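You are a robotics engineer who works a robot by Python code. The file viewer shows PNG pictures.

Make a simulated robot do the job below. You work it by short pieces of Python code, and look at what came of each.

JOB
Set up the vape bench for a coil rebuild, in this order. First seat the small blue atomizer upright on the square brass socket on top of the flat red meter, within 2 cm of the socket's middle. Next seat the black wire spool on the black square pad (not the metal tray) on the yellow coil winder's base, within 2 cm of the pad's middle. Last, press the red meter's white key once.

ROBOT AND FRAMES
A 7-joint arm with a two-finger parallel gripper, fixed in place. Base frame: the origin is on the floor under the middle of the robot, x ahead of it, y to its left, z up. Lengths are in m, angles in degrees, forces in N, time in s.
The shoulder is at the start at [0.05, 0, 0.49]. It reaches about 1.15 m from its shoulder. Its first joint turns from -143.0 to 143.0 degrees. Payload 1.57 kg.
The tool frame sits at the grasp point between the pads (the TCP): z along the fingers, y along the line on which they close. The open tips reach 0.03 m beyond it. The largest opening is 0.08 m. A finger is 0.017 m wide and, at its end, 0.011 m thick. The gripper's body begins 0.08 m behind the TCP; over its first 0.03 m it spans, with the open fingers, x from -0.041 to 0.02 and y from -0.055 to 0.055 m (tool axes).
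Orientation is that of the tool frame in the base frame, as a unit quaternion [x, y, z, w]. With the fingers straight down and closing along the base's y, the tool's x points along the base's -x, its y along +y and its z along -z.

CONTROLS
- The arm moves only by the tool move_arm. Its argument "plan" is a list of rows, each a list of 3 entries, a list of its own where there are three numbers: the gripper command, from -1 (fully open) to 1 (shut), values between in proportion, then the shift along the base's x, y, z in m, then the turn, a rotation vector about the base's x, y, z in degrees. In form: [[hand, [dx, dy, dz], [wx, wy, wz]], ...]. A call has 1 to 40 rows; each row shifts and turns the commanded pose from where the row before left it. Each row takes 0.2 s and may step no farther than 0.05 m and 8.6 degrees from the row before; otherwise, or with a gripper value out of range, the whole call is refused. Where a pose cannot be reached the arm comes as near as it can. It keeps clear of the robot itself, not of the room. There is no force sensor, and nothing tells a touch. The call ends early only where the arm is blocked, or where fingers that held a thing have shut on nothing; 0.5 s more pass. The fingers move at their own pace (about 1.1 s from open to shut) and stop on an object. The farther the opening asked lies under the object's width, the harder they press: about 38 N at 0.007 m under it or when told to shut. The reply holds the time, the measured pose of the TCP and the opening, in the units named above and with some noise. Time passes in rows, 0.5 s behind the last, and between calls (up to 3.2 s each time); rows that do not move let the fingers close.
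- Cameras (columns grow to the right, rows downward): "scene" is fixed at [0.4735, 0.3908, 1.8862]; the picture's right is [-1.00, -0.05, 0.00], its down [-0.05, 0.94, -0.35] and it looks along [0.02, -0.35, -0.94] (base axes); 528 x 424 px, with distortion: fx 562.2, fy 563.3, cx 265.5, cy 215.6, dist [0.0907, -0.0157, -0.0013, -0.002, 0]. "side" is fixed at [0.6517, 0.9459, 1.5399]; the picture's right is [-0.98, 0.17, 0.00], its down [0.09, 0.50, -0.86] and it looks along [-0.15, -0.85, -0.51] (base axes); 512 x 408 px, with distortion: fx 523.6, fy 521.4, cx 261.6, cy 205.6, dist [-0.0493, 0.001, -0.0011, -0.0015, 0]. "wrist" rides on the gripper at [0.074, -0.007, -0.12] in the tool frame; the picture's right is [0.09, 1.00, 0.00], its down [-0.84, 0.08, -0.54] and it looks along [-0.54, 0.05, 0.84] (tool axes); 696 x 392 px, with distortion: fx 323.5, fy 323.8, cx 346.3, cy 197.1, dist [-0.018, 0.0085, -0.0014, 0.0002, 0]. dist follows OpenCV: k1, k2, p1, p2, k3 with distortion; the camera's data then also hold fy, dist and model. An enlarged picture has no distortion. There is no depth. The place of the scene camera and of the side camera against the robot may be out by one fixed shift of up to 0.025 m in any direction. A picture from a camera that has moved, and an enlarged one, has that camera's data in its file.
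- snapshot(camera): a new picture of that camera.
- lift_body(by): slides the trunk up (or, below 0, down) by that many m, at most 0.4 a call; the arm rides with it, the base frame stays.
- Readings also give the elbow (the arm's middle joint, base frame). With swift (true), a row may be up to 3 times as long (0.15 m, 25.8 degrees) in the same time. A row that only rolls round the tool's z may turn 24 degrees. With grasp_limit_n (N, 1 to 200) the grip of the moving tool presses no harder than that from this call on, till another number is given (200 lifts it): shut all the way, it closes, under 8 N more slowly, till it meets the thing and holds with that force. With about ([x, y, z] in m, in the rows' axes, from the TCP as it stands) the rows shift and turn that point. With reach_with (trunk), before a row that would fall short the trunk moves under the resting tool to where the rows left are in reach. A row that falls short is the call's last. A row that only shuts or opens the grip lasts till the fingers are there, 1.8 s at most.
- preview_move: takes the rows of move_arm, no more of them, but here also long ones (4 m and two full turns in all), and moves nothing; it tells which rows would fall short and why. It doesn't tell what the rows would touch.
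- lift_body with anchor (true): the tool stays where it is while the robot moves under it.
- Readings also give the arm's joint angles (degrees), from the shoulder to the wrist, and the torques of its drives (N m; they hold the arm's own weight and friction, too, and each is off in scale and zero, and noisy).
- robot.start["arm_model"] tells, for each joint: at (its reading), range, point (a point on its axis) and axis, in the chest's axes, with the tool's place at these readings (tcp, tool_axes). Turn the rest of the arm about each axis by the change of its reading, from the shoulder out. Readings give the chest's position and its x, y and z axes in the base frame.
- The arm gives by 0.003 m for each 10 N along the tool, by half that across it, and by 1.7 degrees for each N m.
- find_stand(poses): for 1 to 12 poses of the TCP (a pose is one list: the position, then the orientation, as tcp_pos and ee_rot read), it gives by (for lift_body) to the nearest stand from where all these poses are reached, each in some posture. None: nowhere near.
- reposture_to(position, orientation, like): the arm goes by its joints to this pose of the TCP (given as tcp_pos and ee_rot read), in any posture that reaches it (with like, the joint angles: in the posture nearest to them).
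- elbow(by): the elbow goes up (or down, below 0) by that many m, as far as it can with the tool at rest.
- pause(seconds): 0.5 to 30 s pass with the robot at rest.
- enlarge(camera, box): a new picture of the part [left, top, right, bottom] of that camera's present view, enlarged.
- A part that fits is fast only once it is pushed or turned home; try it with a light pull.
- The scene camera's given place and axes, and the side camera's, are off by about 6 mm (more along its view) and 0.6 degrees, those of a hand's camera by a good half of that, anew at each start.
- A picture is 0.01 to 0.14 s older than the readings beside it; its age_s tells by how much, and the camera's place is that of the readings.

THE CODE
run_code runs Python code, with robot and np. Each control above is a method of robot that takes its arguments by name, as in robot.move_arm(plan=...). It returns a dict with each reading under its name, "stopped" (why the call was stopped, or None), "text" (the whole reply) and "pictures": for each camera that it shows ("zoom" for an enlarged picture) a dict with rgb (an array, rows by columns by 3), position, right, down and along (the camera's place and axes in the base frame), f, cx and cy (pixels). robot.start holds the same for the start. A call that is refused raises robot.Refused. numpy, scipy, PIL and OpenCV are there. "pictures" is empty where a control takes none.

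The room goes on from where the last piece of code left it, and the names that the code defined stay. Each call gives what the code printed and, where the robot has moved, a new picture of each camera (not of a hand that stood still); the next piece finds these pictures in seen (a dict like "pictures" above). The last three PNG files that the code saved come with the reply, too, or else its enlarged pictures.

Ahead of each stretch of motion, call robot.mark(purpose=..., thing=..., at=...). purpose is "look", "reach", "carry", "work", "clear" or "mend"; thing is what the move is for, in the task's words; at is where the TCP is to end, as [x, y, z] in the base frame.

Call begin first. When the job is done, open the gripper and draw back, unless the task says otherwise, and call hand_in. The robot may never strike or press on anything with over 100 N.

Request:
begin()

```text
The code runs in /workdir/runs/start0.
clock: 0.0
tcp_pos: [0.27, 0.5964, 0.7368]
ee_rot: [0.0, 1.0, -0.001, 0.0]
grip_width: 0.08
joint angles: [-67.2, 15.8, -1.4, 4.5, 2.1, 38.2, 70.0]
joint torques: [-0.62, -19.31, 0.74, -3.65, 0.24, 0.17, 0.01]
elbow: [0.1893, 0.3679, 0.9713]
trunk travel left (down, up): [-0.21, 0.0]
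chest position: [0.0012, 0.0028, 0.5729]
chest axes: [[1.0, 0.0, -0.0005], [0.0, 1.0, -0.004], [0.0005, 0.004, 1.0]]
at 0 s; pictures: scene, wrist, side
```

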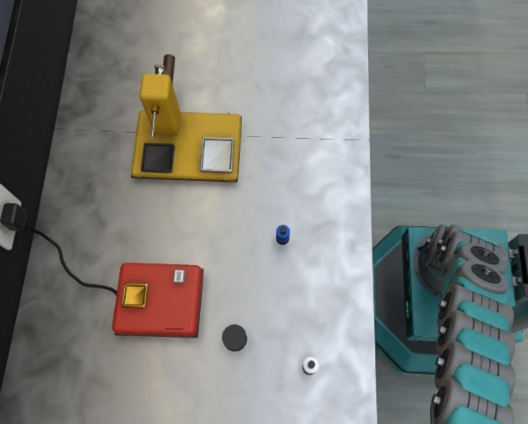

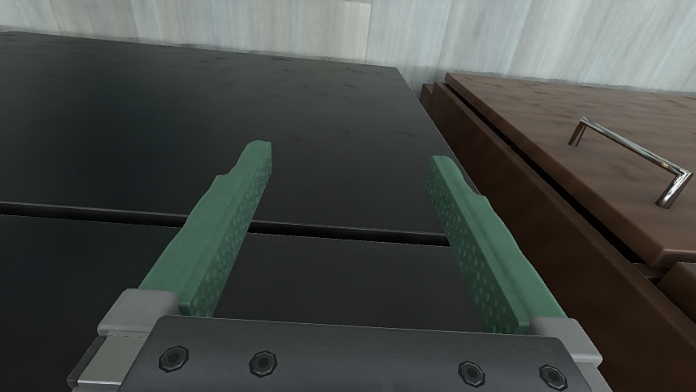

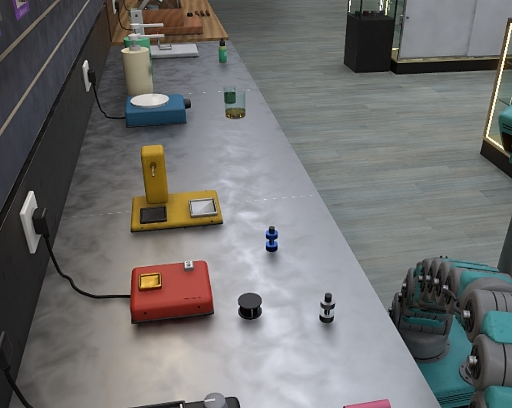

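```python
import pprint
s=robot.start
pprint.pprint({k:v for k,v in s.items() if k!='pictures'})
for c,p in s['pictures'].items():
    print(c,{k:v for k,v in p.items() if k!='rgb'})
z1=robot.enlarge(camera='scene',box=[100,210,330,394])
z2=robot.enlarge(camera='side',box=[115,210,345,350])
z3=robot.enlarge(camera='side',box=[115,130,245,240])
```

```text
{'arm_model': {'at': [-67.15, 15.76, -1.36, 4.51, 2.09, 38.16, 70.04],
               'axis': [[0.0005, 0.004, -1.0],
                        [-2.7646, 1.1648, 0.0033],
                        [0.5276, 1.2564, -1.4639],
                        [-3.7361, 1.4232, -0.1251],
                        [0.3107, 0.8525, 0.4204],
                        [-2.8195, 1.0248, 0.0054],
                        [0.0006, 0.0069, -1.0]],
               'point': [[0.0498, -0.002, -0.0847],
                         [0.0718, 0.0499, 0.1311],
                         [0.1113, 0.1476, 0.2292],
                         [0.1888, 0.3658, 0.3983],
                         [0.2111, 0.4272, 0.4285],
                         [0.2699, 0.5891, 0.3822],
                         [0.2699, 0.5895, 0.3222]],
               'range': [[-141.0, 141.0],
                         [-24.0, 37.0],
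                         [-36.0, 36.0],
                         [-17.0, 37.0],
                         [-164.0, 164.0],
                         [-39.0, 39.0],
                         [-172.0, 172.0]],
               'slides': [False, False, False, False, False, False, False],
               'tcp': [0.27, 0.5905, 0.1672],
               'tool_axes': [[-1.0, 0.0002, -0.0006],
                             [0.0002, 1.0, 0.0069],
                             [0.0006, 0.0069, -1.0]]},
 'chest axes': [[1.0, 0.0, -0.0005], [0.0, 1.0, -0.004], [0.0005, 0.004, 1.0]],
 'chest position': [0.0012, 0.0028, 0.5729],
 'clock': 0.0,
 'ee_rot': [0.0, 1.0, -0.001, 0.0],
 'elbow': [0.1893, 0.3679, 0.9713],
 'grip_width': 0.08,
 'joint angles': [-67.2, 15.8, -1.4, 4.5, 2.1, 38.2, 70.0],
 'joint torques': [-0.62, -19.31, 0.74, -3.65, 0.24, 0.17, 0.01],
 'stopped': None,
 'tcp_pos': [0.27, 0.5964, 0.7368],
 'text': 'clock: 0.0\n'
         'tcp_pos: [0.27, 0.5964, 0.7368]\n'
         'ee_rot: [0.0, 1.0, -0.001, 0.0]\n'
         'grip_width: 0.08\n'
         'joint angles: [-67.2, 15.8, -1.4, 4.5, 2.1, 38.2, 70.0]\n'
         'joint torques: [-0.62, -19.31, 0.74, -3.65, 0.24, 0.17, 0.01]\n'
         'elbow: [0.1893, 0.3679, 0.9713]\n'
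         'trunk travel left (down, up): [-0.21, 0.0]\n'
         'chest position: [0.0012, 0.0028, 0.5729]\n'
         'chest axes: [[1.0, 0.0, -0.0005], [0.0, 1.0, -0.004], [0.0005, '
         '0.004, 1.0]]',
 'trunk travel left (down, up)': [-0.21, 0.0]}
scene {'position': array([0.4735, 0.3908, 1.8862]), 'right': array([-0.9985, -0.0544,  0.    ]), 'down': array([-0.051 ,  0.9355, -0.3497]), 'along': array([ 0.019 , -0.3492, -0.9369]), 'f': 562.2, 'cx': 265.5, 'cy': 215.6, 'fy': 563.3, 'dist': array([ 0.0907, -0.0157, -0.0013, -0.002 ,  0.    ]), 'model': 'radial', 'age_s': 0.096}
wrist {'position': array([0.1976, 0.5899, 0.8572]), 'right': array([-0.094 ,  0.9956, -0.0017]), 'down': array([0.8363, 0.08  , 0.5425]), 'along': array([ 0.5402,  0.0496, -0.8401]), 'f': 323.5, 'cx': 346.3, 'cy': 197.1, 'fy': 323.8, 'dist': array([-0.018 ,  0.0085, -0.0014,  0.0002,  0.    ]), 'model': 'radial', 'age_s': 0.125}
side {'position': array([0.6517, 0.9459, 1.5399]), 'right': array([-0.9847,  0.1745,  0.    ]), 'down': array([ 0.0888,  0.501 , -0.8609]), 'along': array([-0.1502, -0.8477, -0.5088]), 'f': 523.6, 'cx': 261.6, 'cy': 205.6, 'fy': 521.4, 'dist': array([-0.0493,  0.001 , -0.0011, -0.0015,  0.    ]), 'model': 'radial', 'age_s': 0.109}
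at 0 s; pictures: 002_zoom.png, 003_zoom.png, 004_zoom.png
```

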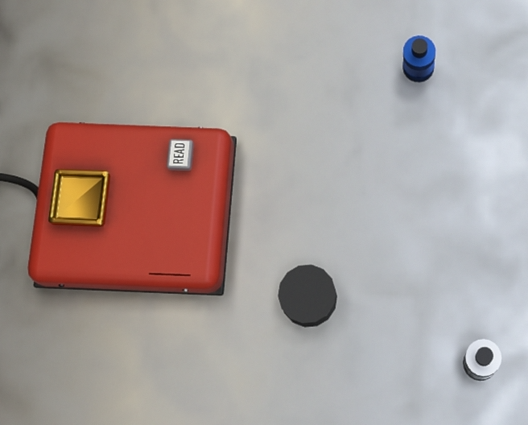

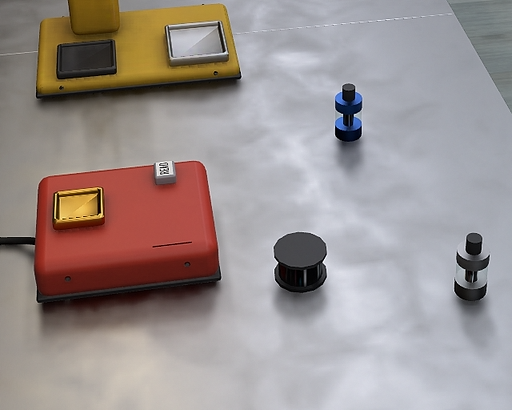

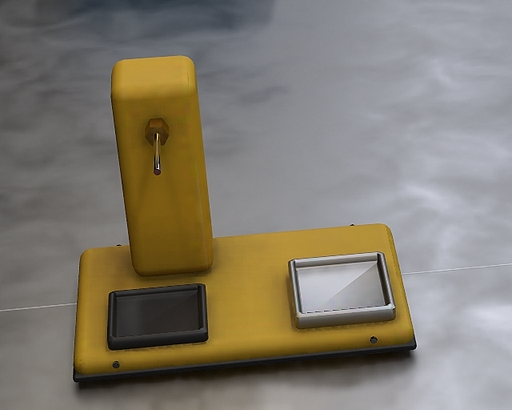

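```python
from PIL import Image
import cv2
Z={}
def zoom(name,cam,box):
    r=robot.enlarge(camera=cam,box=box)
    p=r['pictures']['zoom']; Z[name]=p
    return p
def show(names,fn,scale=1):
    ims=[Z[n]['rgb'] for n in names]
    h=max(i.shape[0] for i in ims)
    ims=[np.pad(i,((0,h-i.shape[0]),(0,0),(0,0))) for i in ims]
    im=Image.fromarray(np.hstack(ims).astype(np.uint8))
    if scale!=1: im=im.resize((im.width*scale,im.height*scale),Image.LANCZOS)
    im.save(fn)
zoom('sc_at','scene',[250,208,316,261]); zoom('sd_at','side',[240,213,304,264])
zoom('sc_me','scene',[105,255,215,343]); zoom('sd_me','side',[120,250,220,330])
print({k:v for k,v in Z['sc_at'].items() if k!='rgb'},Z['sc_at']['rgb'].shape)
show(['sc_at'],'a.png',2);show(['sd_at'],'b.png',2)
```

```text
{'position': array([0.4735, 0.3908, 1.8862]), 'right': array([-0.9985, -0.0544,  0.    ]), 'down': array([-0.051 ,  0.9355, -0.3497]), 'along': array([ 0.019 , -0.3492, -0.9369]), 'f': 4501.8, 'cx': 123.9, 'cy': 61.3, 'age_s': 0.096} (425, 528, 3)
at 0 s; pictures: a.png, b.png
```

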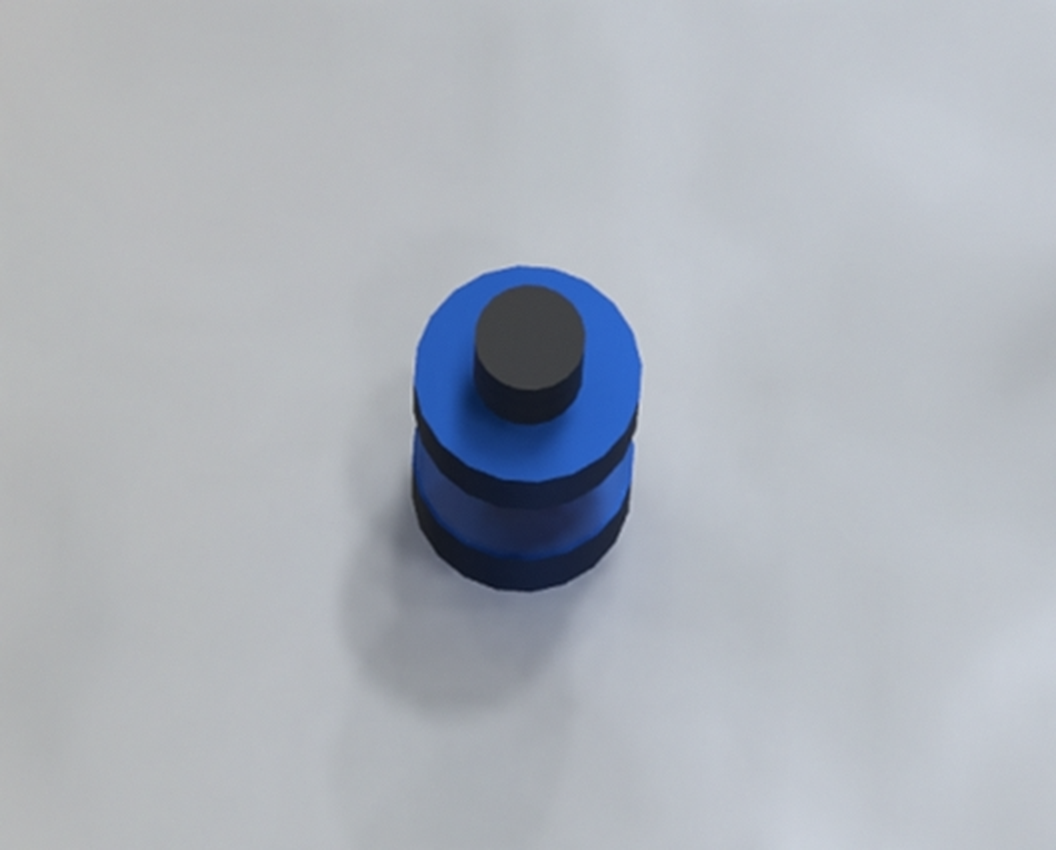

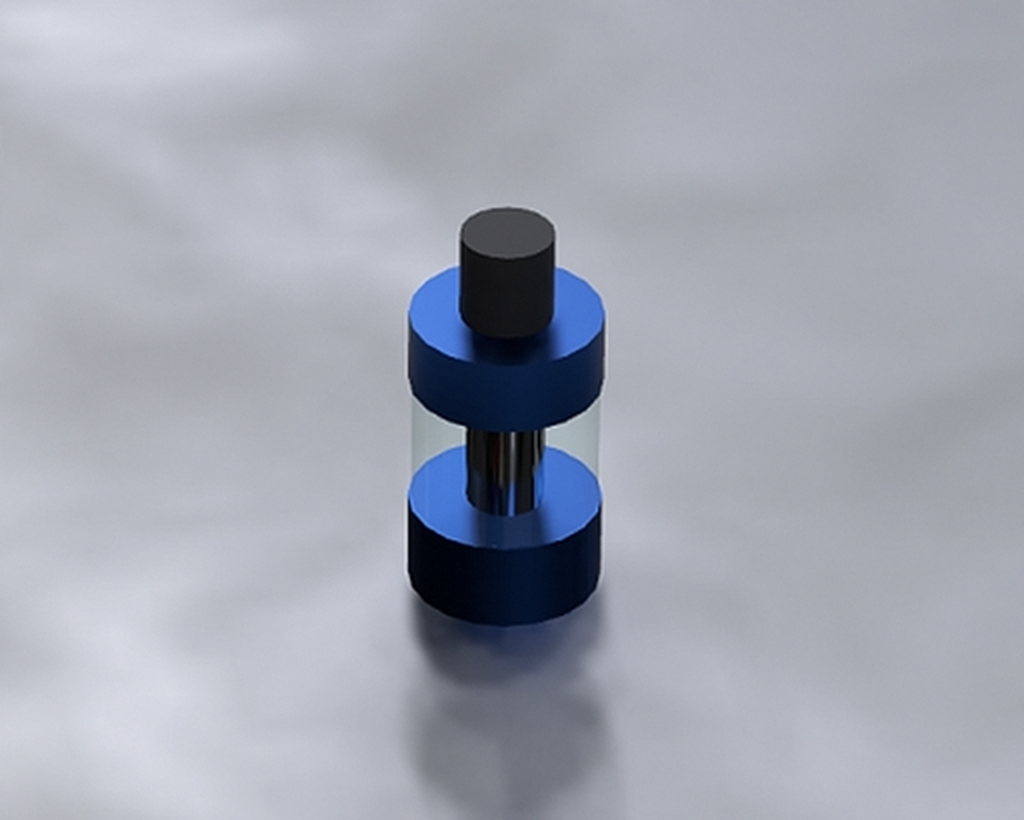

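```python
show(['sc_me'],'a.png',2);show(['sd_me'],'b.png',2)
```

```text
at 0 s; pictures: a.png, b.png
```

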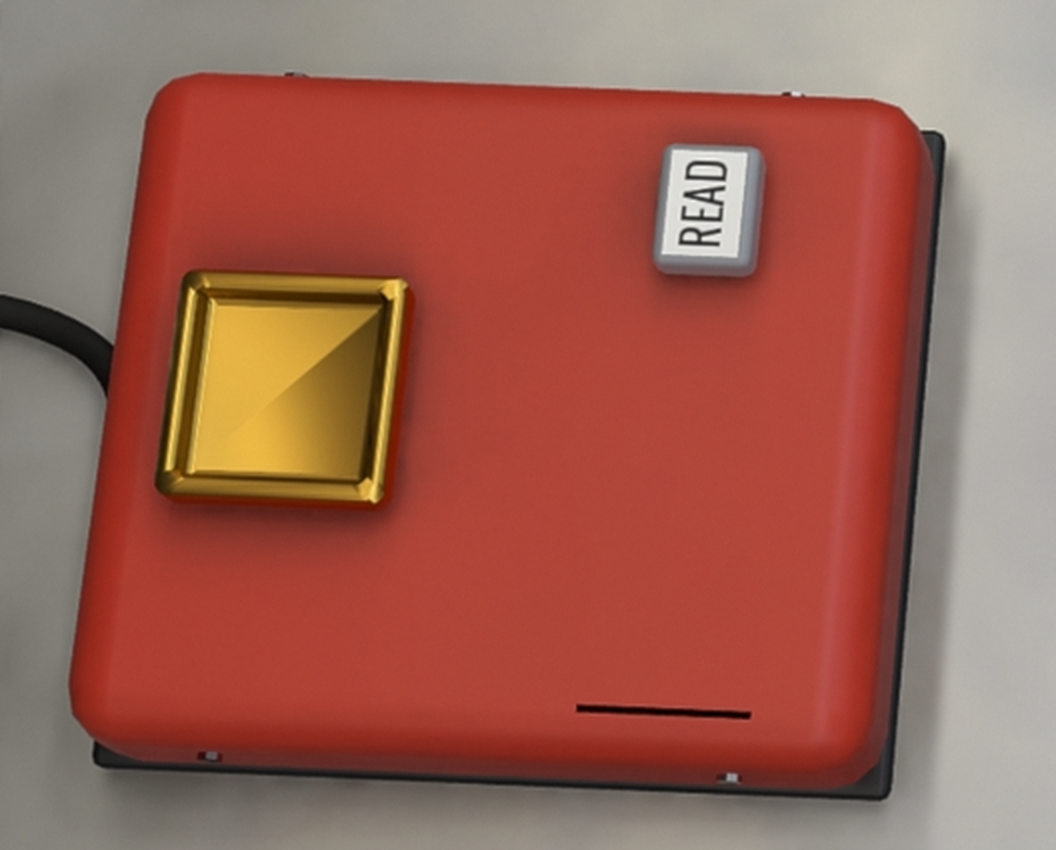

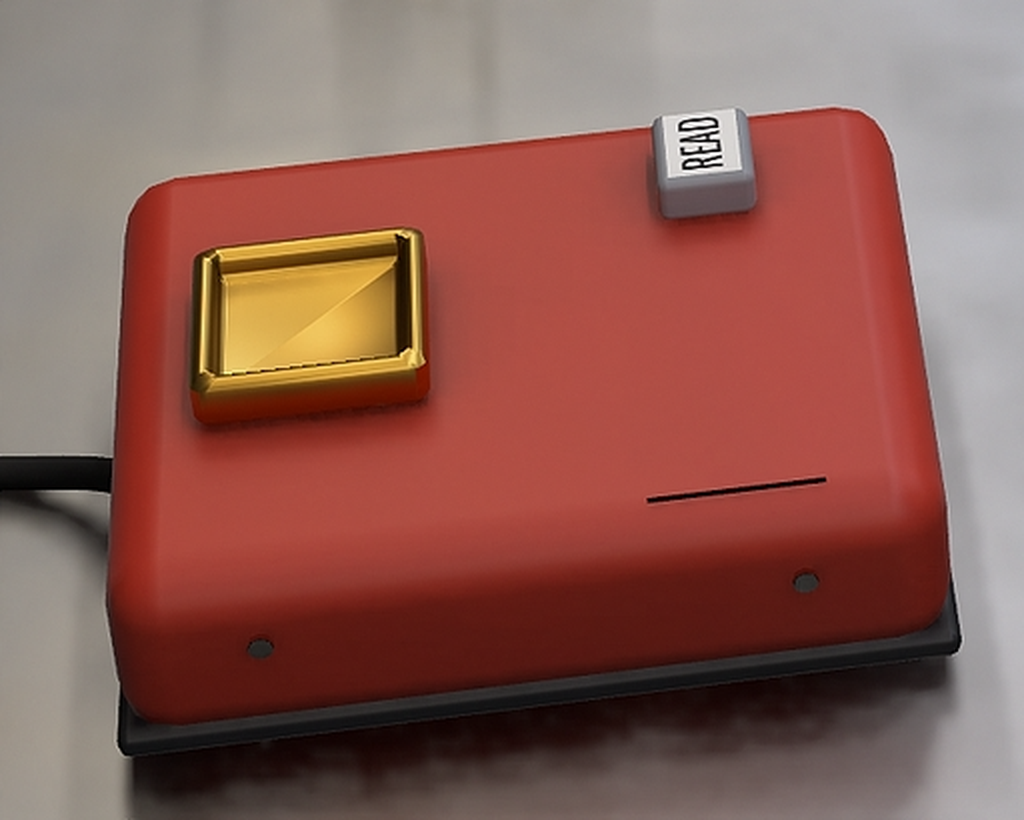

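```python
zoom('sc_wi','scene',[90,50,260,186]); zoom('sd_wi','side',[115,140,235,236])
show(['sc_wi'],'a.png',2);show(['sd_wi'],'b.png',2)
```

```text
at 0 s; pictures: a.png, b.png
```

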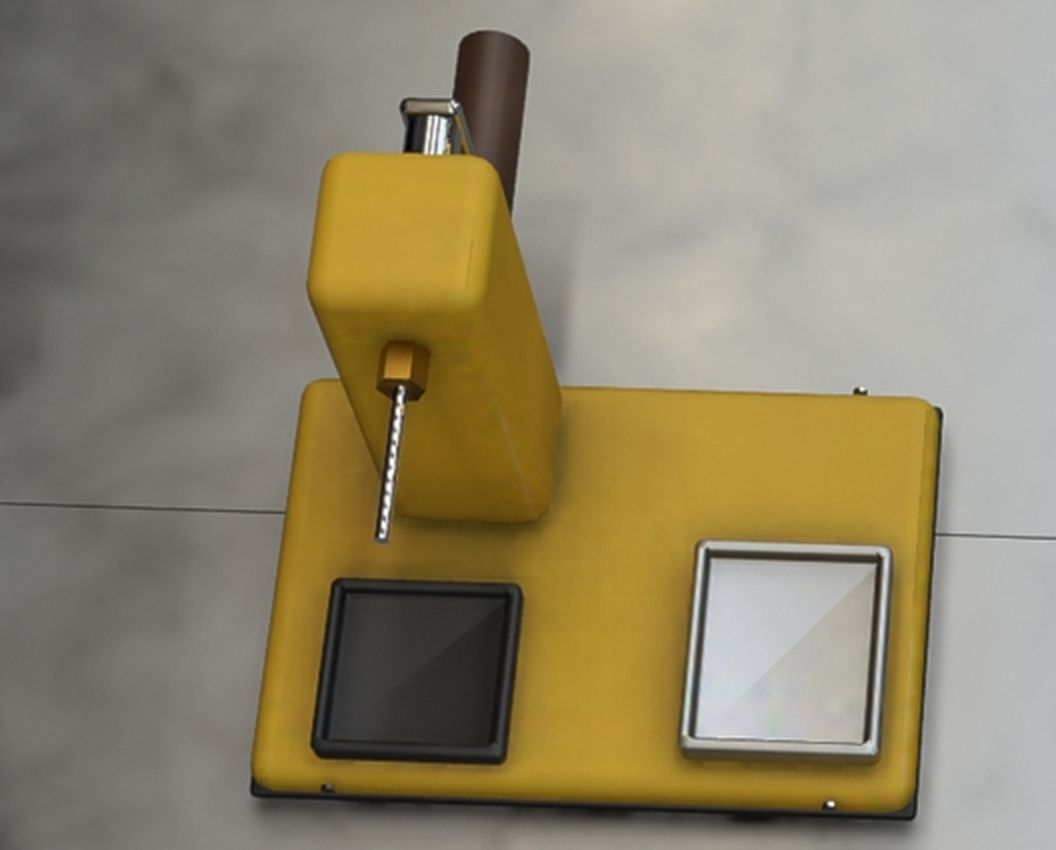

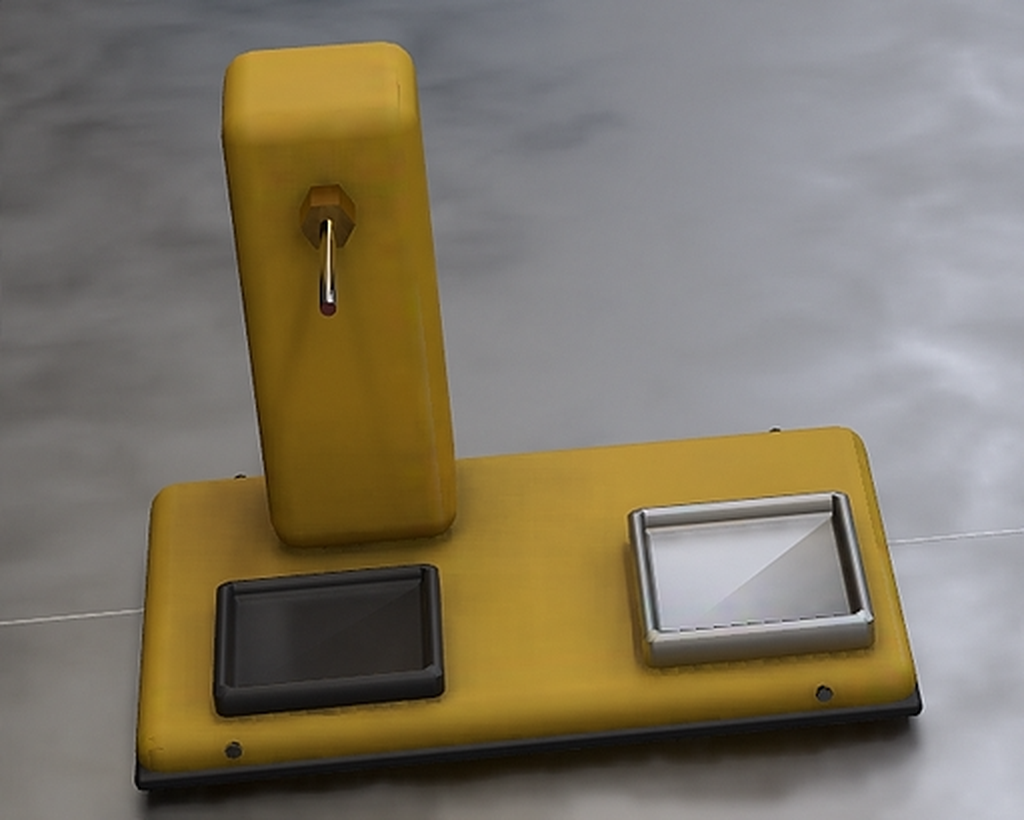

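```python
zoom('sc_sp','scene',[202,311,268,364]); zoom('sd_sp','side',[218,281,282,332])
show(['sc_sp'],'a.png',2);show(['sd_sp'],'b.png',2)
```

```text
at 0 s; pictures: a.png, b.png
```

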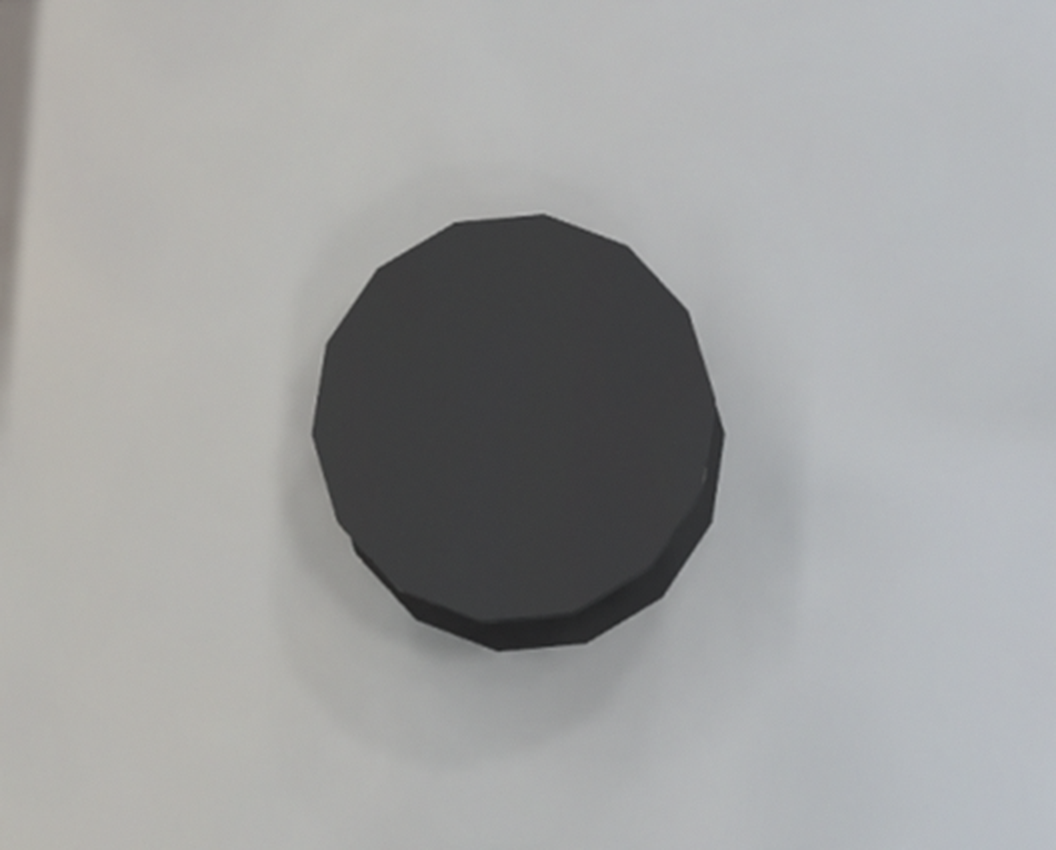

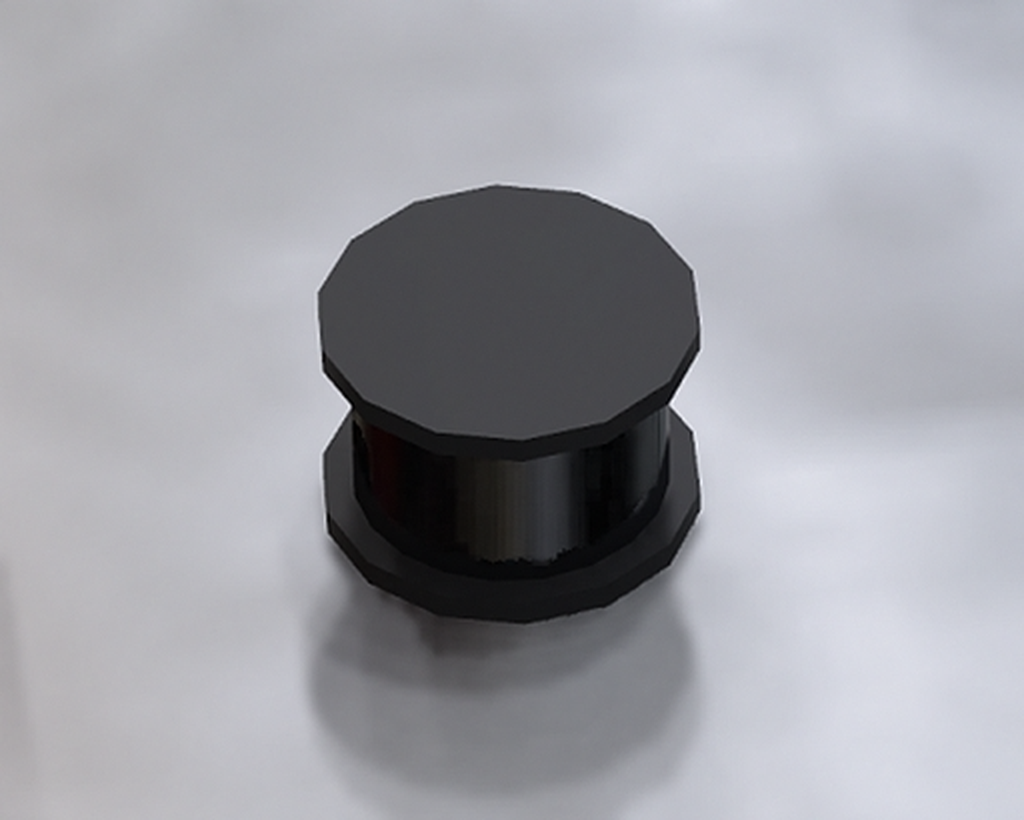

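```python
from scipy.spatial.transform import Rotation as Rot
np.set_printoptions(precision=4,suppress=True,linewidth=150)
def ray(p,u,v,s=1):
    if s!=1: u=(u+.5)/s-.5; v=(v+.5)/s-.5
    if 'dist' in p:
        K=np.array([[p['f'],0,p['cx']],[0,p.get('fy',p['f']),p['cy']],[0,0,1]])
        x,y=cv2.undistortPoints(np.array([[[u,v]]],float),K,np.array(p['dist'])).ravel()
    else: x=(u-p['cx'])/p['f']; y=(v-p['cy'])/p.get('fy',p['f'])
    d=x*np.array(p['right'])+y*np.array(p['down'])+np.array(p['along'])
    return np.array(p['position']),d/np.linalg.norm(d)
def proj(p,X,s=1):
    X=np.atleast_2d(X)-p['position']
    c=np.stack([X@p['right'],X@p['down'],X@p['along']],1)
    K=np.array([[p['f'],0,p['cx']],[0,p.get('fy',p['f']),p['cy']],[0,0,1]])
    uv=cv2.projectPoints(c.astype(float),np.zeros(3),np.zeros(3),K,np.array(p.get('dist',np.zeros(5)),float))[0].reshape(-1,2)
    return (uv+.5)*s-.5
def tri(*rs):
    A=sum(np.eye(3)-np.outer(d,d) for o,d in rs); b=sum((np.eye(3)-np.outer(d,d))@o for o,d in rs)
    X=np.linalg.solve(A,b)
    return X,[np.linalg.norm(np.cross(X-o,d)) for o,d in rs]
def onz(r,z): o,d=r; return o+d*(z-o[2])/d[2]
F={'at_top':('at',(530,337),(508,233)),'at_sh':('at',(528,373),(507,313)),'at_bot':('at',(521,487),(504,570)),
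'key':('me',(708,204),(702,143)),'so_c1':('me',(194,281),(424-8,362)) ,
'line_l':('me',(577,708),(648,500)),'line_r':('me',(751,715),(826,479)),
'me_bl':('me',(96,767),(123,755)),'me_br':('me',(889,798),(959,653)),
'me_s1':('me',(210,756),(260,648)),'me_s2':('me',(731,777),(806,582)),
'so_tl':('me',(195,281),(206,257)),'so_tr':('me',(401,290),(413,235)),'so_bl':('me',(170,483),(205,380)),'so_br':('me',(375,492),(417,359)),
'pad_tl':('wi',(337,584),(224,587)),'pad_tr':('wi',(516,590),(431,569)),'pad_bl':('wi',(318,745),(222,690)),'pad_br':('wi',(499,751),(436,671)),
'man_tip':('wi',(381,541),(328,309)),'man_root':('wi',(401,387),(328,221)),
'wi_bl':('wi',(252,796),(138,790)),'wi_br':('wi',(914,819),(922,712)),'wi_s1':('wi',(328,788),(233,750)),'wi_s2':('wi',(829,805),(824,693)),
'tr_tl':('wi',(703,547),(637,514)),'tr_tr':('wi',(886,552),(841,497)),'tr_bl':('wi',(686,742),(652,636)),'tr_br':('wi',(873,748),(866,618)),
'col_top':('wi',(403,224),(320,82)),
'sp_top':('sp',(514,416),(509,312)),'sp_botv':('sp',(499,651),(524,623))}
del F['so_c1']
P={}
for k,(n,a,b) in F.items():
    X,e=tri(ray(Z['sc_'+n],*a,2),ray(Z['sd_'+n],*b,2)); P[k]=X; print(k,X,round(e[0],4))
sc=s['pictures']['scene']; sd=s['pictures']['side']
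zt=P['me_br'][2]
print('edge',onz(ray(sc,368,10),zt),onz(ray(sc,377,420),zt),onz(ray(sd,436,405),zt),onz(ray(sd,230,42),zt))
zoom('sd_b','side',[100,300,440,408])
zoom('sc_r','scene',[330,220,528,424])
```

```text
at_top [0.4672 0.0651 0.9552] 0.0072
at_sh [0.4672 0.065  0.9428] 0.0073
at_bot [0.467  0.0649 0.9022] 0.0075
key [0.6412 0.1581 0.9527] 0.0083
line_l [0.6557 0.2458 0.9444] 0.0084
line_r [0.6256 0.2452 0.9442] 0.0083
me_bl [0.7463 0.2559 0.9105] 0.0087
me_br [0.6052 0.2529 0.9086] 0.0084
me_s1 [0.7214 0.2556 0.9302] 0.0087
me_s2 [0.6304 0.2538 0.9293] 0.0085
so_tl [0.7297 0.1771 0.9529] 0.0084
so_tr [0.6935 0.1765 0.9526] 0.0084
so_bl [0.7288 0.213  0.954 ] 0.0085
so_br [0.6932 0.2123 0.9531] 0.0083
pad_tl [ 0.7366 -0.0996  0.9299] 0.0073
pad_tr [ 0.6821 -0.1009  0.9293] 0.0073
pad_bl [ 0.7354 -0.0452  0.9311] 0.0077
pad_br [ 0.6813 -0.0466  0.9302] 0.0077
man_tip [ 0.6994 -0.0628  1.0287] 0.0069
man_root [ 0.6994 -0.1105  1.03  ] 0.0068
wi_bl [ 0.7592 -0.0375  0.9081] 0.0076
wi_br [ 0.5572 -0.0411  0.9078] 0.0071
wi_s1 [ 0.7341 -0.0372  0.9177] 0.0077
wi_s2 [ 0.5825 -0.0403  0.9169] 0.0073
tr_tl [ 0.6261 -0.1175  0.9315] 0.0071
tr_tr [ 0.5702 -0.1194  0.9304] 0.0069
tr_bl [ 0.6255 -0.0519  0.9319] 0.0076
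tr_br [ 0.5695 -0.0535  0.9307] 0.0073
col_top [ 0.6994 -0.149   1.052 ] 0.0066
sp_top [0.5414 0.2512 0.9293] 0.0081
sp_botv [0.5431 0.2721 0.903 ] 0.0083
edge [ 0.3018 -0.4473  0.9086] [0.2939 0.3682 0.9086] [0.3155 0.5012 0.9086] [ 0.3365 -1.7534  0.9086]
at 0 s; pictures: 013_zoom.png, 014_zoom.png
```

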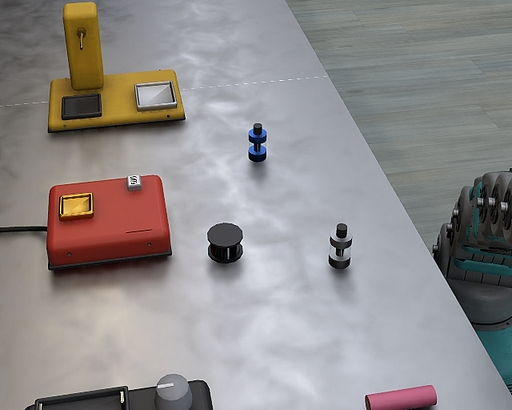

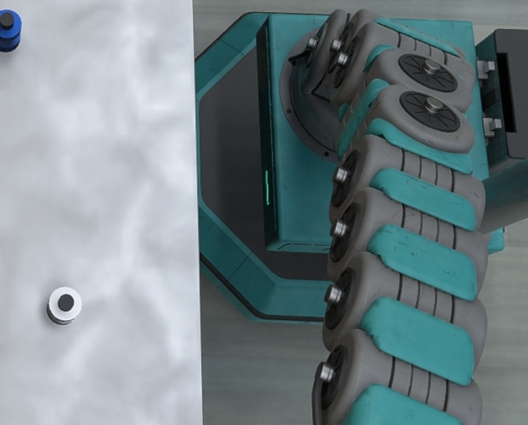

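```python
R0=Rot.from_quat([0,1,0,0])
def ori(tilt,yaw,roll=0): return Rot.from_euler('z',yaw,degrees=True)*Rot.from_euler('y',-tilt,degrees=True)*R0*Rot.from_euler('z',roll,degrees=True)
print(ori(45,0).as_matrix())
for nm,p,yaw in [('at',[.46,.065,.94],9),('at_up',[.43,.065,1.03],9),('so',[.70,.195,.99],16),('so_up',[.68,.195,1.05],16),('sp',[.53,.25,.935],27),('pad',[.70,-.073,.96],-20),('key',[.63,.158,.98],15)]:
    out=[]
    for t in [0,15,30,40,50,60]:
        r=robot.find_stand(poses=[list(p)+list(ori(t,yaw).as_quat())])
        out.append((t,r.get('by')))
    print(nm,out)
print(r)
p0=np.array(s['tcp_pos']); Rs=Rot.from_quat(s['ee_rot'])
r=robot.preview_move(plan=[[-1,[-0.03,0,0.1],[0,0,0]],[-1,[0,0,0.2],list((ori(40,40)*Rs.inv()).as_rotvec(degrees=True))]])
print(r)
```

```text
[[-0.7071  0.      0.7071]
 [ 0.      1.      0.    ]
 [-0.7071  0.     -0.7071]]
at [(0, None), (15, 0.0), (30, 0.0), (40, 0.0), (50, 0.0), (60, 0.0)]
at_up [(0, None), (15, None), (30, 0.0), (40, 0.0), (50, 0.0), (60, 0.0)]
so [(0, None), (15, None), (30, None), (40, 0.0), (50, 0.0), (60, 0.0)]
so_up [(0, None), (15, None), (30, None), (40, None), (50, 0.0), (60, 0.0)]
sp [(0, None), (15, None), (30, 0.0), (40, 0.0), (50, 0.0), (60, 0.0)]
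pad [(0, None), (15, None), (30, None), (40, 0.0), (50, 0.0), (60, 0.0)]
key [(0, None), (15, None), (30, 0.0), (40, 0.0), (50, 0.0), (60, 0.0)]
{'stopped': None, 'text': 'by: 0.0', 'by': 0.0, 'pictures': {}}
{'stopped': None, 'text': 'would fall short: row 1, 2 (row 1: joint 6 at its end (1 is at the shoulder); short by 0.093 m and 0.0 degrees; no clear posture reaches the last pose from here; it does with the tool turned by [9.0, 7.0, 10.0] degrees about the base axes; with reach_with the robot looks for a place from which the rows are in reach)', 'would fall short': 'row 1, 2 (row 1: joint 6 at its end (1 is at the shoulder); short by 0.093 m and 0.0 degrees; no clear posture reaches the last pose from here; it does with the tool turned by [9.0, 7.0, 10.0] degrees about the base axes; with reach_with the robot looks for a place from which the rows are in reach)', 'pictures': {}}
at 0 s; pictures: scene, wrist, side
```

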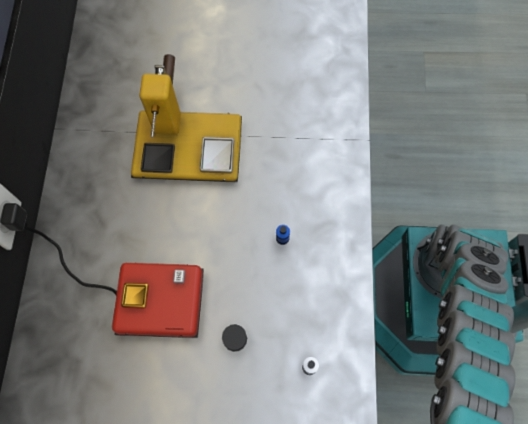

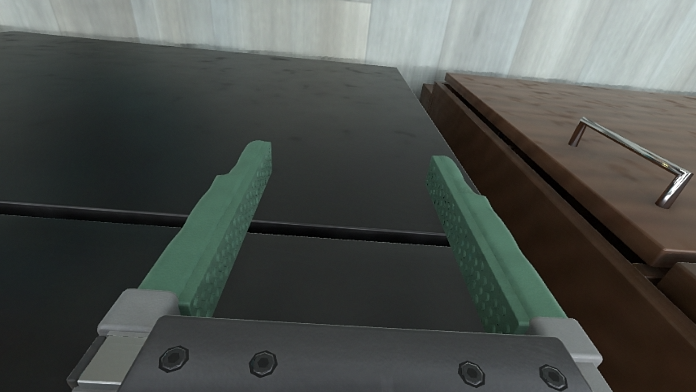

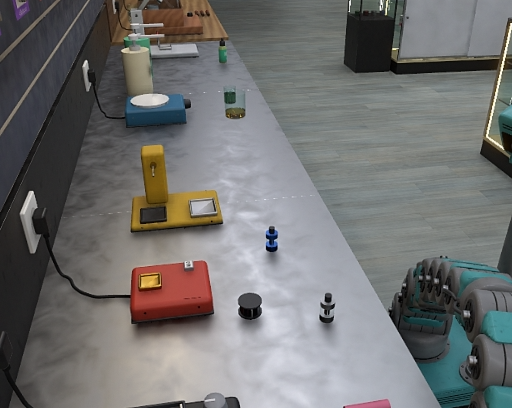

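```python
from scipy.optimize import least_squares
AM=s['arm_model']; LIM=np.array(AM['range'])
def rx(a): c,n=np.cos(a),np.sin(a); return np.array([[1,0,0],[0,c,-n],[0,n,c]])
def ry(a): c,n=np.cos(a),np.sin(a); return np.array([[c,0,n],[0,1,0],[-n,0,c]])
def rz(a): c,n=np.cos(a),np.sin(a); return np.array([[c,-n,0],[n,c,0],[0,0,1]])
SH=np.array(s['chest position'])+np.array(s['chest axes']).T@np.array(AM['point'][0]); print(SH)
def fk(q,full=False):
    q=np.radians(q); p=SH.copy(); R=rz(-q[0]); pts=[p.copy()]
    def adv(d):
        nonlocal p
        p=p+R[:,2]*d; pts.append(p.copy())
    adv(.085)
    for i in range(3): R=R@ry(q[1]); adv(.072)
    for i in range(2): R=R@rx(q[2]); adv(.072)
    for i in range(4): R=R@ry(q[3]); adv(.072)
    R=R@rz(q[4]); adv(.064)
    for d in (.072,.072,.06): R=R@ry(q[5]); adv(d)
    R=R@rz(q[6]); adv(.155)
    return (p,R,np.array(pts)) if full else (p,R)
p,R,pts=fk(AM['at'],True); print(p,R,pts,sep='\n')
def ik(p,R,q0,w=1e-4):
    R=R.as_matrix() if isinstance(R,Rot) else R
    q0=np.clip(np.array(q0,float),LIM[:,0]+1e-3,LIM[:,1]-1e-3)
    W=np.array([1,3,2,4,1,3,1])
    def f(q):
        a,B=fk(q); return np.r_[a-p,.3*Rot.from_matrix(B@R.T).as_rotvec(),w*np.radians(q-q0)*W*10]
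    r=least_squares(f,q0,bounds=(LIM[:,0],LIM[:,1]))
    return r.x,np.linalg.norm(r.fun[:6])
def cdist(X,xe=.295,zt=.905):
    X=np.atleast_2d(X); dx=xe-X[:,0]; dz=X[:,2]-zt
    return np.where((dx<0)&(dz<0),np.maximum(dx,dz),np.hypot(np.maximum(dx,0),np.maximum(dz,0)))
def armclear(q):
    pts=fk(q,True)[2][:-1]
    D=np.vstack([np.linspace(a,b,5) for a,b in zip(pts[:-1],pts[1:])])
    return cdist(D).min()
for nm,p,yaw in [('at',[.467,.065,.945],9),('at_up',[.42,.06,1.02],9),('so',[.71,.195,.99],16),('so_up',[.70,.195,1.03],16),('sp',[.53,.25,.935],27),('pad',[.70,-.073,.96],-6),('pad',[.70,-.073,.96],-30),('key',[.63,.158,.98],15)]:
    for t in [30,35,40,45,50,60]:
        q,e=ik(np.array(p),ori(t,yaw),[-yaw,0,0,10,0,25,0])
        print(nm,t,q.round(1),round(e,4),round(armclear(q),3))
```

```text
[0.051  0.0005 0.4882]
[0.2717 0.5949 0.7381]
[[-1.      0.0003  0.    ]
 [ 0.0003  1.      0.0029]
 [-0.      0.0029 -1.    ]]
[[0.051  0.0005 0.4882]
 [0.051  0.0005 0.5732]
 [0.0586 0.0185 0.6425]
 [0.0732 0.0532 0.7039]
 [0.0937 0.1019 0.7527]
 [0.1127 0.1513 0.8015]
 [0.13   0.2013 0.8503]
 [0.1488 0.2547 0.8948]
 [0.169  0.3112 0.9347]
 [0.1903 0.3703 0.9698]
 [0.2127 0.4318 0.9998]
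 [0.2326 0.4865 1.0264]
 [0.2565 0.5523 1.0096]
 [0.2717 0.5943 0.9531]
 [0.2717 0.5944 0.8931]
 [0.2717 0.5949 0.7381]]
at 30 [-8.9 -2.7  0.1 18.2 -0.1 28.5 -0.1] 0.0 0.174
at 35 [-8.9 -4.   0.1 20.1 -0.1 25.6 -0.1] 0.0 0.167
at 40 [-8.9 -5.3  0.1 21.8 -0.1 22.8 -0.1] 0.0 0.159
at 45 [-8.9 -6.4  0.1 23.6 -0.1 20.  -0.1] 0.0 0.15
at 50 [-8.8 -7.5  0.1 25.3 -0.1 17.1 -0.1] 0.0 0.14
at 60 [-8.8 -9.4  0.2 28.6 -0.1 11.2 -0.2] 0.0 0.118
at_up 30 [-9.1 -2.5 -0.1 13.4  0.1 34.6  0.1] 0.0 0.244
at_up 35 [-9.1 -4.  -0.1 15.5  0.1 31.7  0.1] 0.0 0.242
at_up 40 [-9.1 -5.4 -0.1 17.5  0.1 28.7  0.1] 0.0 0.234
at_up 45 [-9.1 -6.7 -0.1 19.4  0.1 25.8  0.1] 0.0 0.225
at_up 50 [-9.1 -7.9 -0.1 21.3  0.1 22.9  0.1] 0.0 0.215
at_up 60 [ -9.1 -10.2  -0.1  24.8   0.1  17.1   0.1] 0.0 0.193
so 30 [-16.5  15.7  -0.   -4.7  -0.3  39.    0.4] 0.0352 -0.001
so 35 [-16.6  15.8  -0.   -4.8  -0.3  38.2   0.4] 0.0179 -0.002
so 40 [-16.6  15.5  -0.   -4.3  -0.4  36.9   0.4] 0.0006 0.001
so 45 [-16.3  10.5  -0.1   4.5  -0.2  28.5   0.5] 0.0 0.075
so 50 [-16.2   8.3  -0.2   8.5  -0.1  23.7   0.6] 0.0 0.11
so 60 [-16.1   5.4  -0.3  14.2   0.1  15.7   0.6] 0.0 0.151
so_up 30 [-16.8  14.7  -0.   -4.5  -0.5  39.    0.5] 0.0535 0.012
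so_up 35 [-16.9  14.9  -0.   -4.8  -0.5  38.3   0.5] 0.0362 0.01
so_up 40 [-16.9  14.8  -0.1  -4.7  -0.6  37.3   0.5] 0.0189 0.01
so_up 45 [-16.9  14.7  -0.1  -4.4  -0.7  36.1   0.5] 0.0016 0.012
so_up 50 [-16.5   9.8  -0.2   4.3  -0.3  27.8   0.8] 0.0 0.089
so_up 60 [-16.2   5.9  -0.4  11.5  -0.   18.7   0.9] 0.0 0.148
sp 30 [-27.3   3.4  -0.2  13.2   0.2  29.    0.5] 0.0 0.164
sp 35 [-27.3   2.   -0.2  15.5   0.2  25.6   0.5] 0.0 0.157
sp 40 [-27.3   0.6  -0.3  17.7   0.2  22.4   0.5] 0.0 0.149
sp 45 [-27.3  -0.6  -0.3  19.8   0.2  19.2   0.5] 0.0 0.14
sp 50 [-27.3  -1.6  -0.3  21.7   0.2  16.    0.5] 0.0 0.13
sp 60 [-27.4  -3.4  -0.4  25.3   0.3   9.7   0.5] 0.0 0.108
pad 30 [ 6.6 14.5  0.  -2.7  0.3 39.  -0.4] 0.0023 0.009
pad 35 [ 6.4 10.6  0.1  4.   0.1 32.4 -0.5] 0.0 0.068
pad 40 [ 6.3  8.3  0.2  8.   0.  27.7 -0.5] 0.0 0.106
pad 45 [ 6.2  6.5  0.2 11.2 -0.  23.5 -0.5] 0.0 0.133
pad 50 [ 6.2  5.1  0.3 13.9 -0.1 19.7 -0.6] 0.0 0.154
pad 60 [ 6.2  2.9  0.3 18.4 -0.2 12.6 -0.6] 0.0 0.133
pad 30 [ -0.5  14.5  -0.5  -2.3 -16.4  39.   20. ] 0.0101 0.006
pad 35 [  7.   12.6  -4.    0.9 -10.7  35.7  23.7] 0.0 0.035
pad 40 [12.9  9.8 -7.1  5.3 -5.3 30.9 26.3] 0.0 0.077
pad 45 [16.7  7.7 -9.6  8.4 -1.7 26.9 27.5] 0.0 0.103
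pad 50 [ 19.2   6.  -11.8  10.9   1.2  23.4  28.3] 0.0 0.122
pad 60 [ 21.8   3.3 -15.9  15.1   5.7  16.9  30.2] 0.0 0.133
key 30 [-15.2   9.8  -0.    2.8  -0.   36.4   0.2] 0.0 0.088
key 35 [-15.1   7.3  -0.1   7.2  -0.   31.5   0.2] 0.0 0.128
key 40 [-15.1   5.4  -0.1  10.4   0.   27.4   0.2] 0.0 0.158
key 45 [-15.1   3.8  -0.1  13.2   0.   23.6   0.2] 0.0 0.182
key 50 [-15.1   2.4  -0.1  15.6   0.1  20.1   0.2] 0.0 0.175
key 60 [-15.1   0.3  -0.2  19.9   0.1  13.2   0.2] 0.0 0.153
at 0 s; pictures: none, as the robot has not moved
```

```python
def ik7(p,R,q0,j7):
    R=R.as_matrix()
    def f(x):
        a,B=fk(np.r_[x,j7]); return np.r_[a-p,.3*Rot.from_matrix(B@R.T).as_rotvec()]
    r=least_squares(f,np.array(q0[:6],float),bounds=(LIM[:6,0],LIM[:6,1])); return np.r_[r.x,j7],np.linalg.norm(r.fun)
for nm,p,az in [('at',[.467,.065,.935],9),('so',[.71,.195,.985],16),('so_up',[.71,.195,1.01],16),('sp',[.53,.25,.93],27),('pad',[.70,-.073,.955],-6)]:
    for dy in [0,6,12,18]:
        for j7 in [168,160]:
            q,e=ik7(np.array(p),ori(56,az+dy,180),[-az,0,0,15,0,20,0],j7)
            print(nm,az+dy,q.round(1),round(e,4),round(armclear(q),3))
print('white',tri(ray(Z['sc_r'],66,302),ray(Z['sd_b'],342,226)))
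for uv in [(275,538),(455,528)]: print('col base',onz(ray(Z['sd_wi'],*uv,2),.922))
for uv in [(400,516),(548,518)]: print('col base',onz(ray(Z['sc_wi'],*uv,2),.922))
for uv in [(310,300),(484,305),(325,155),(497,160)]: print('col top',onz(ray(Z['sc_wi'],*uv,2),1.048))
```

```text
at 9 [ -3.6  -8.9  -3.1  27.9  15.6  13.3 168. ] 0.0 0.117
at 9 [  0.2  -9.   -5.5  27.9  26.4  13.9 160. ] 0.0 0.117
at 15 [ -5.2  -8.7   2.9  27.8   4.7  13.2 168. ] 0.0 0.117
at 15 [ -1.6  -8.7   0.6  27.8  15.4  13.5 160. ] 0.0 0.117
at 21 [ -7.1  -8.6   8.8  27.5  -5.9  13.8 168. ] 0.0 0.117
at 21 [ -3.4  -8.4   6.4  27.5   4.9  13.8 160. ] 0.0 0.117
at 27 [-10.   -8.5  14.5  26.8 -16.3  14.9 168. ] 0.0 0.117
at 27 [ -5.9  -8.2  12.   27.   -5.3  14.7 160. ] 0.0 0.117
so 16 [ 74.8  -4.6 -27.2   4.8 105.4  24.3 168. ] 0.0 0.091
so 16 [ 89.6 -11.2 -26.8   7.9 131.   27.8 160. ] 0.0 0.058
so 22 [ -6.4   6.3  -3.5  12.4  17.8  18.8 168. ] 0.0 0.136
so 22 [ 32.2   3.5 -20.1   9.8  64.4  21.4 160. ] 0.0046 0.121
so 28 [-37.7   6.   13.1  10.6 -16.8  20.1 168. ] 0.0 0.116
so 28 [ -8.6   6.7  -0.8  12.1  19.3  19.5 160. ] 0.0 0.13
so 34 [-115.5   -7.1   25.8    2.1  -97.8   24.7  168. ] 0.0 0.059
so 34 [-53.4   5.4  20.1   7.2 -26.7  22.6 160. ] 0.0003 0.095
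so_up 16 [ 35.6   2.9 -21.    8.6  62.5  21.6 168. ] 0.0157 0.125
so_up 16 [109.1 -16.2 -22.1  10.6 150.   32.9 160. ] 0.0013 0.013
so_up 22 [  9.    6.7 -10.    9.2  33.3  21.6 168. ] 0.0 0.122
so_up 22 [ 29.9   4.  -18.2   9.5  60.9  21.6 160. ] 0.0151 0.127
so_up 28 [-47.9   6.3  16.    7.2 -24.8  22.7 168. ] 0.0027 0.106
so_up 28 [ 14.8   7.  -11.1   8.6  43.5  22.6 160. ] 0.0003 0.114
so_up 34 [-130.7   -9.1   21.4    0.8 -111.2   26.   168. ] 0.0 0.057
so_up 34 [-44.2   7.   15.7   6.6 -15.7  23.6 160. ] 0.0056 0.099
sp 27 [-20.9  -2.9  -4.8  24.1  19.4  12.3 168. ] 0.0 0.112
sp 27 [-16.2  -3.2  -8.   24.1  32.3  13.1 160. ] 0.0 0.112
sp 33 [-25.5  -2.7   1.7  24.1   6.7  12.1 168. ] 0.0 0.112
sp 33 [-21.3  -2.7  -1.3  24.1  19.   12.5 160. ] 0.0 0.112
sp 39 [-30.3  -2.7   8.   23.7  -5.8  12.7 168. ] 0.0 0.112
sp 39 [-25.9  -2.5   5.   23.8   6.6  12.7 160. ] 0.0 0.112
sp 45 [-36.3  -2.9  14.4  22.8 -18.6  14.1 168. ] 0.0 0.112
sp 45 [-31.1  -2.5  11.1  23.1  -5.6  13.7 160. ] 0.0 0.112
pad -6 [ 21.7   3.2  -8.4  16.7  27.1  15.8 168. ] 0.0 0.137
pad -6 [ 37.7   1.9 -16.4  15.7  51.6  17.8 160. ] 0.0 0.137
pad 0 [  7.6   3.7   1.5  16.9   7.2  15.4 168. ] 0.0 0.137
pad 0 [ 18.8   3.5  -4.9  16.8  26.6  16.  160. ] 0.0 0.137
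pad 6 [ -6.8   3.4  11.2  15.8 -12.6  16.4 168. ] 0.0 0.137
pad 6 [  5.2   3.9   4.8  16.4   7.3  16.1 160. ] 0.0 0.137
pad 12 [-30.6   1.2  22.8  12.6 -40.   19.5 168. ] 0.0 0.129
pad 12 [-10.8   3.5  14.7  14.7 -13.   17.8 160. ] 0.0 0.137
white (array([0.4125, 0.2908, 0.9564]), [np.float64(0.007526393001591347), np.float64(0.007526393001591287)])
col base [ 0.7318 -0.142   0.922 ]
col base [ 0.6827 -0.1389  0.922 ]
col base [ 0.7148 -0.1263  0.922 ]
col base [ 0.6691 -0.1281  0.922 ]
col top [ 0.7162 -0.124   1.048 ]
col top [ 0.6682 -0.1251  1.048 ]
col top [ 0.7182 -0.1709  1.048 ]
col top [ 0.67   -0.1719  1.048 ]
at 0 s; pictures: none, as the robot has not moved
```

```python
from scipy.interpolate import CubicSpline, PchipInterpolator
import itertools
def box(x,y,z): return np.array(list(itertools.product(np.linspace(*x,3),np.linspace(*y,3),np.linspace(*z,4))))
HAND=np.vstack([box((-.009,.009),(-.052,.052),(-.08,.03)),box((-.041,.02),(-.055,.055),(-.16,-.08)),box((.02,.10),(-.035,.035),(-.155,-.10))])
def timing(Ps,Rs,vmax=.04,wmax=7.5,acc=3):
    # dense path -> row poses, eased at both ends
    dl=np.linalg.norm(np.diff(Ps,axis=0),axis=1)/vmax
    dw=np.degrees((Rs[1:]*Rs[:-1].inv()).magnitude())/wmax
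    c=np.r_[0,np.cumsum(np.maximum(dl,dw))]; L=c[-1]
    for n in range(1,80):
        v=np.array([min(1,(i+.7)/acc,(n-i-.5)/acc) for i in range(n)])
        if v.sum()>=L: break
    t=np.cumsum(v)/v.sum()*L
    idx=np.clip(np.searchsorted(c,t-1e-9),0,len(c)-1); idx[-1]=len(c)-1
    return idx
def rows_from(Ps,Rs,idx,g,p0,Rr0):
    out=[]; pp,Rp=np.array(p0),Rr0
    gs=np.broadcast_to(g,len(idx)) if not callable(g) else [g((k+1)/len(idx)) for k in range(len(idx))]
    for i,gg in zip(idx,gs):
        out.append([float(gg),[float(x) for x in Ps[i]-pp],[float(x) for x in (Rs[int(i)]*Rp.inv()).as_rotvec(degrees=True)]]); pp,Rp=Ps[i],Rs[int(i)]
    return out
def gcmd(w): return 1-2*w/.08
TILT=55
pre=np.array([.398,.037,.995]); Rpre=ori(TILT,22,180)
q1,e=ik7(pre,Rpre,[-9,-8,0,25,0,18,0],158); print(q1,e)
q0,_=ik(p0,Rs,AM['at']); print(q0)
via=np.array([q0,[-72,11.5,-1,8.5,2,35.5,76],[-68,2,1,16,3,27,105],[-45,-6,3,21.5,5,20.5,138],q1])
cs=CubicSpline([0,.17,.42,.68,1],via,bc_type='natural')
Q=cs(np.linspace(0,1,1200)); FK=[fk(q) for q in Q]
Ps=np.array([f[0] for f in FK]); RS=Rot.from_matrix(np.array([f[1] for f in FK]))
idx=timing(Ps,RS,.042,8)
print(cdist(p0+Rs.apply(HAND),.31).min())
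for i in idx: print(Ps[i],Q[i].round(0),round(cdist(Ps[i]+RS[int(i)].apply(HAND),.31).min(),3),round(armclear(Q[i]),3))
plan=rows_from(Ps,RS,idx,lambda t:-1 if t<.6 else gcmd(.06),p0,Rs)
print(len(plan),robot.preview_move(plan=plan)['text'])
```

```text
[  0.9896 -10.2264   7.3456  24.6962   5.728   20.1359 158.    ] 1.990948311536651e-09
[-67.3274  15.9325  -1.3958   4.3046   2.025   38.348   70.2502]
-0.0010000000000000009
[0.2619 0.5944 0.7417] [-68.  15.  -1.   5.   2.  38.  71.] 0.007 0.033
[0.2431 0.5886 0.7538] [-70.  14.  -1.   6.   2.  37.  72.] 0.026 0.053
[0.2189 0.5755 0.7779] [-72.  12.  -1.   8.   2.  36.  75.] 0.05 0.083
[0.2092 0.5593 0.8083] [-73.  10.  -1.  10.   2.  34.  81.] 0.056 0.107
[0.2097 0.5454 0.833 ] [-72.   8.  -0.  12.   2.  32.  86.] 0.055 0.121
[0.2141 0.5312 0.8555] [-72.   6.   0.  13.   2.  31.  91.] 0.06 0.132
[0.2208 0.5166 0.8758] [-71.   4.   0.  14.   3.  29.  96.] 0.057 0.142
[0.2295 0.5009 0.8952] [-69.   3.   1.  15.   3.  28. 102.] 0.043 0.151
[0.2397 0.4842 0.9131] [-67.   2.   1.  16.   3.  27. 106.] 0.028 0.159
[0.2512 0.4663 0.9299] [-65.   0.   1.  17.   3.  26. 111.] 0.025 0.167
[0.264  0.4467 0.9456] [-63.  -1.   2.  18.   4.  24. 116.] 0.037 0.173
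[0.2778 0.4256 0.96  ] [-60.  -2.   2.  19.   4.  23. 121.] 0.035 0.179
[0.2922 0.4028 0.973 ] [-57.  -3.   2.  20.   4.  23. 125.] 0.042 0.185
[0.3072 0.378  0.9846] [-54.  -4.   2.  20.   4.  22. 129.] 0.048 0.189
[0.3225 0.3511 0.9945] [-50.  -5.   3.  21.   5.  21. 134.] 0.047 0.193
[0.3381 0.3215 1.0024] [-46.  -6.   3.  21.   5.  21. 138.] 0.053 0.195
[0.3535 0.2892 1.0078] [-41.  -7.   3.  22.   5.  20. 141.] 0.061 0.196
[0.3682 0.2542 1.0107] [-35.  -7.   4.  23.   5.  20. 145.] 0.066 0.196
[0.3812 0.2167 1.0113] [-29.  -8.   4.  23.   5.  20. 148.] 0.07 0.195
[0.3915 0.1777 1.0098] [-23.  -9.   5.  23.   6.  20. 150.] 0.071 0.193
[0.3985 0.1376 1.0068] [-17.  -9.   6.  24.   6.  20. 153.] 0.071 0.189
[0.4016 0.097  1.0026] [-10. -10.   6.  24.   6.  20. 155.] 0.069 0.186
[0.4009 0.0633 0.9984] [ -4. -10.   7.  24.   6.  20. 157.] 0.067 0.182
[0.3989 0.0433 0.9958] [ -0. -10.   7.  25.   6.  20. 158.] 0.066 0.18
[0.398 0.037 0.995] [  1. -10.   7.  25.   6.  20. 158.] 0.065 0.18
25 every row is in reach
at 0 s; pictures: scene, wrist, side
```

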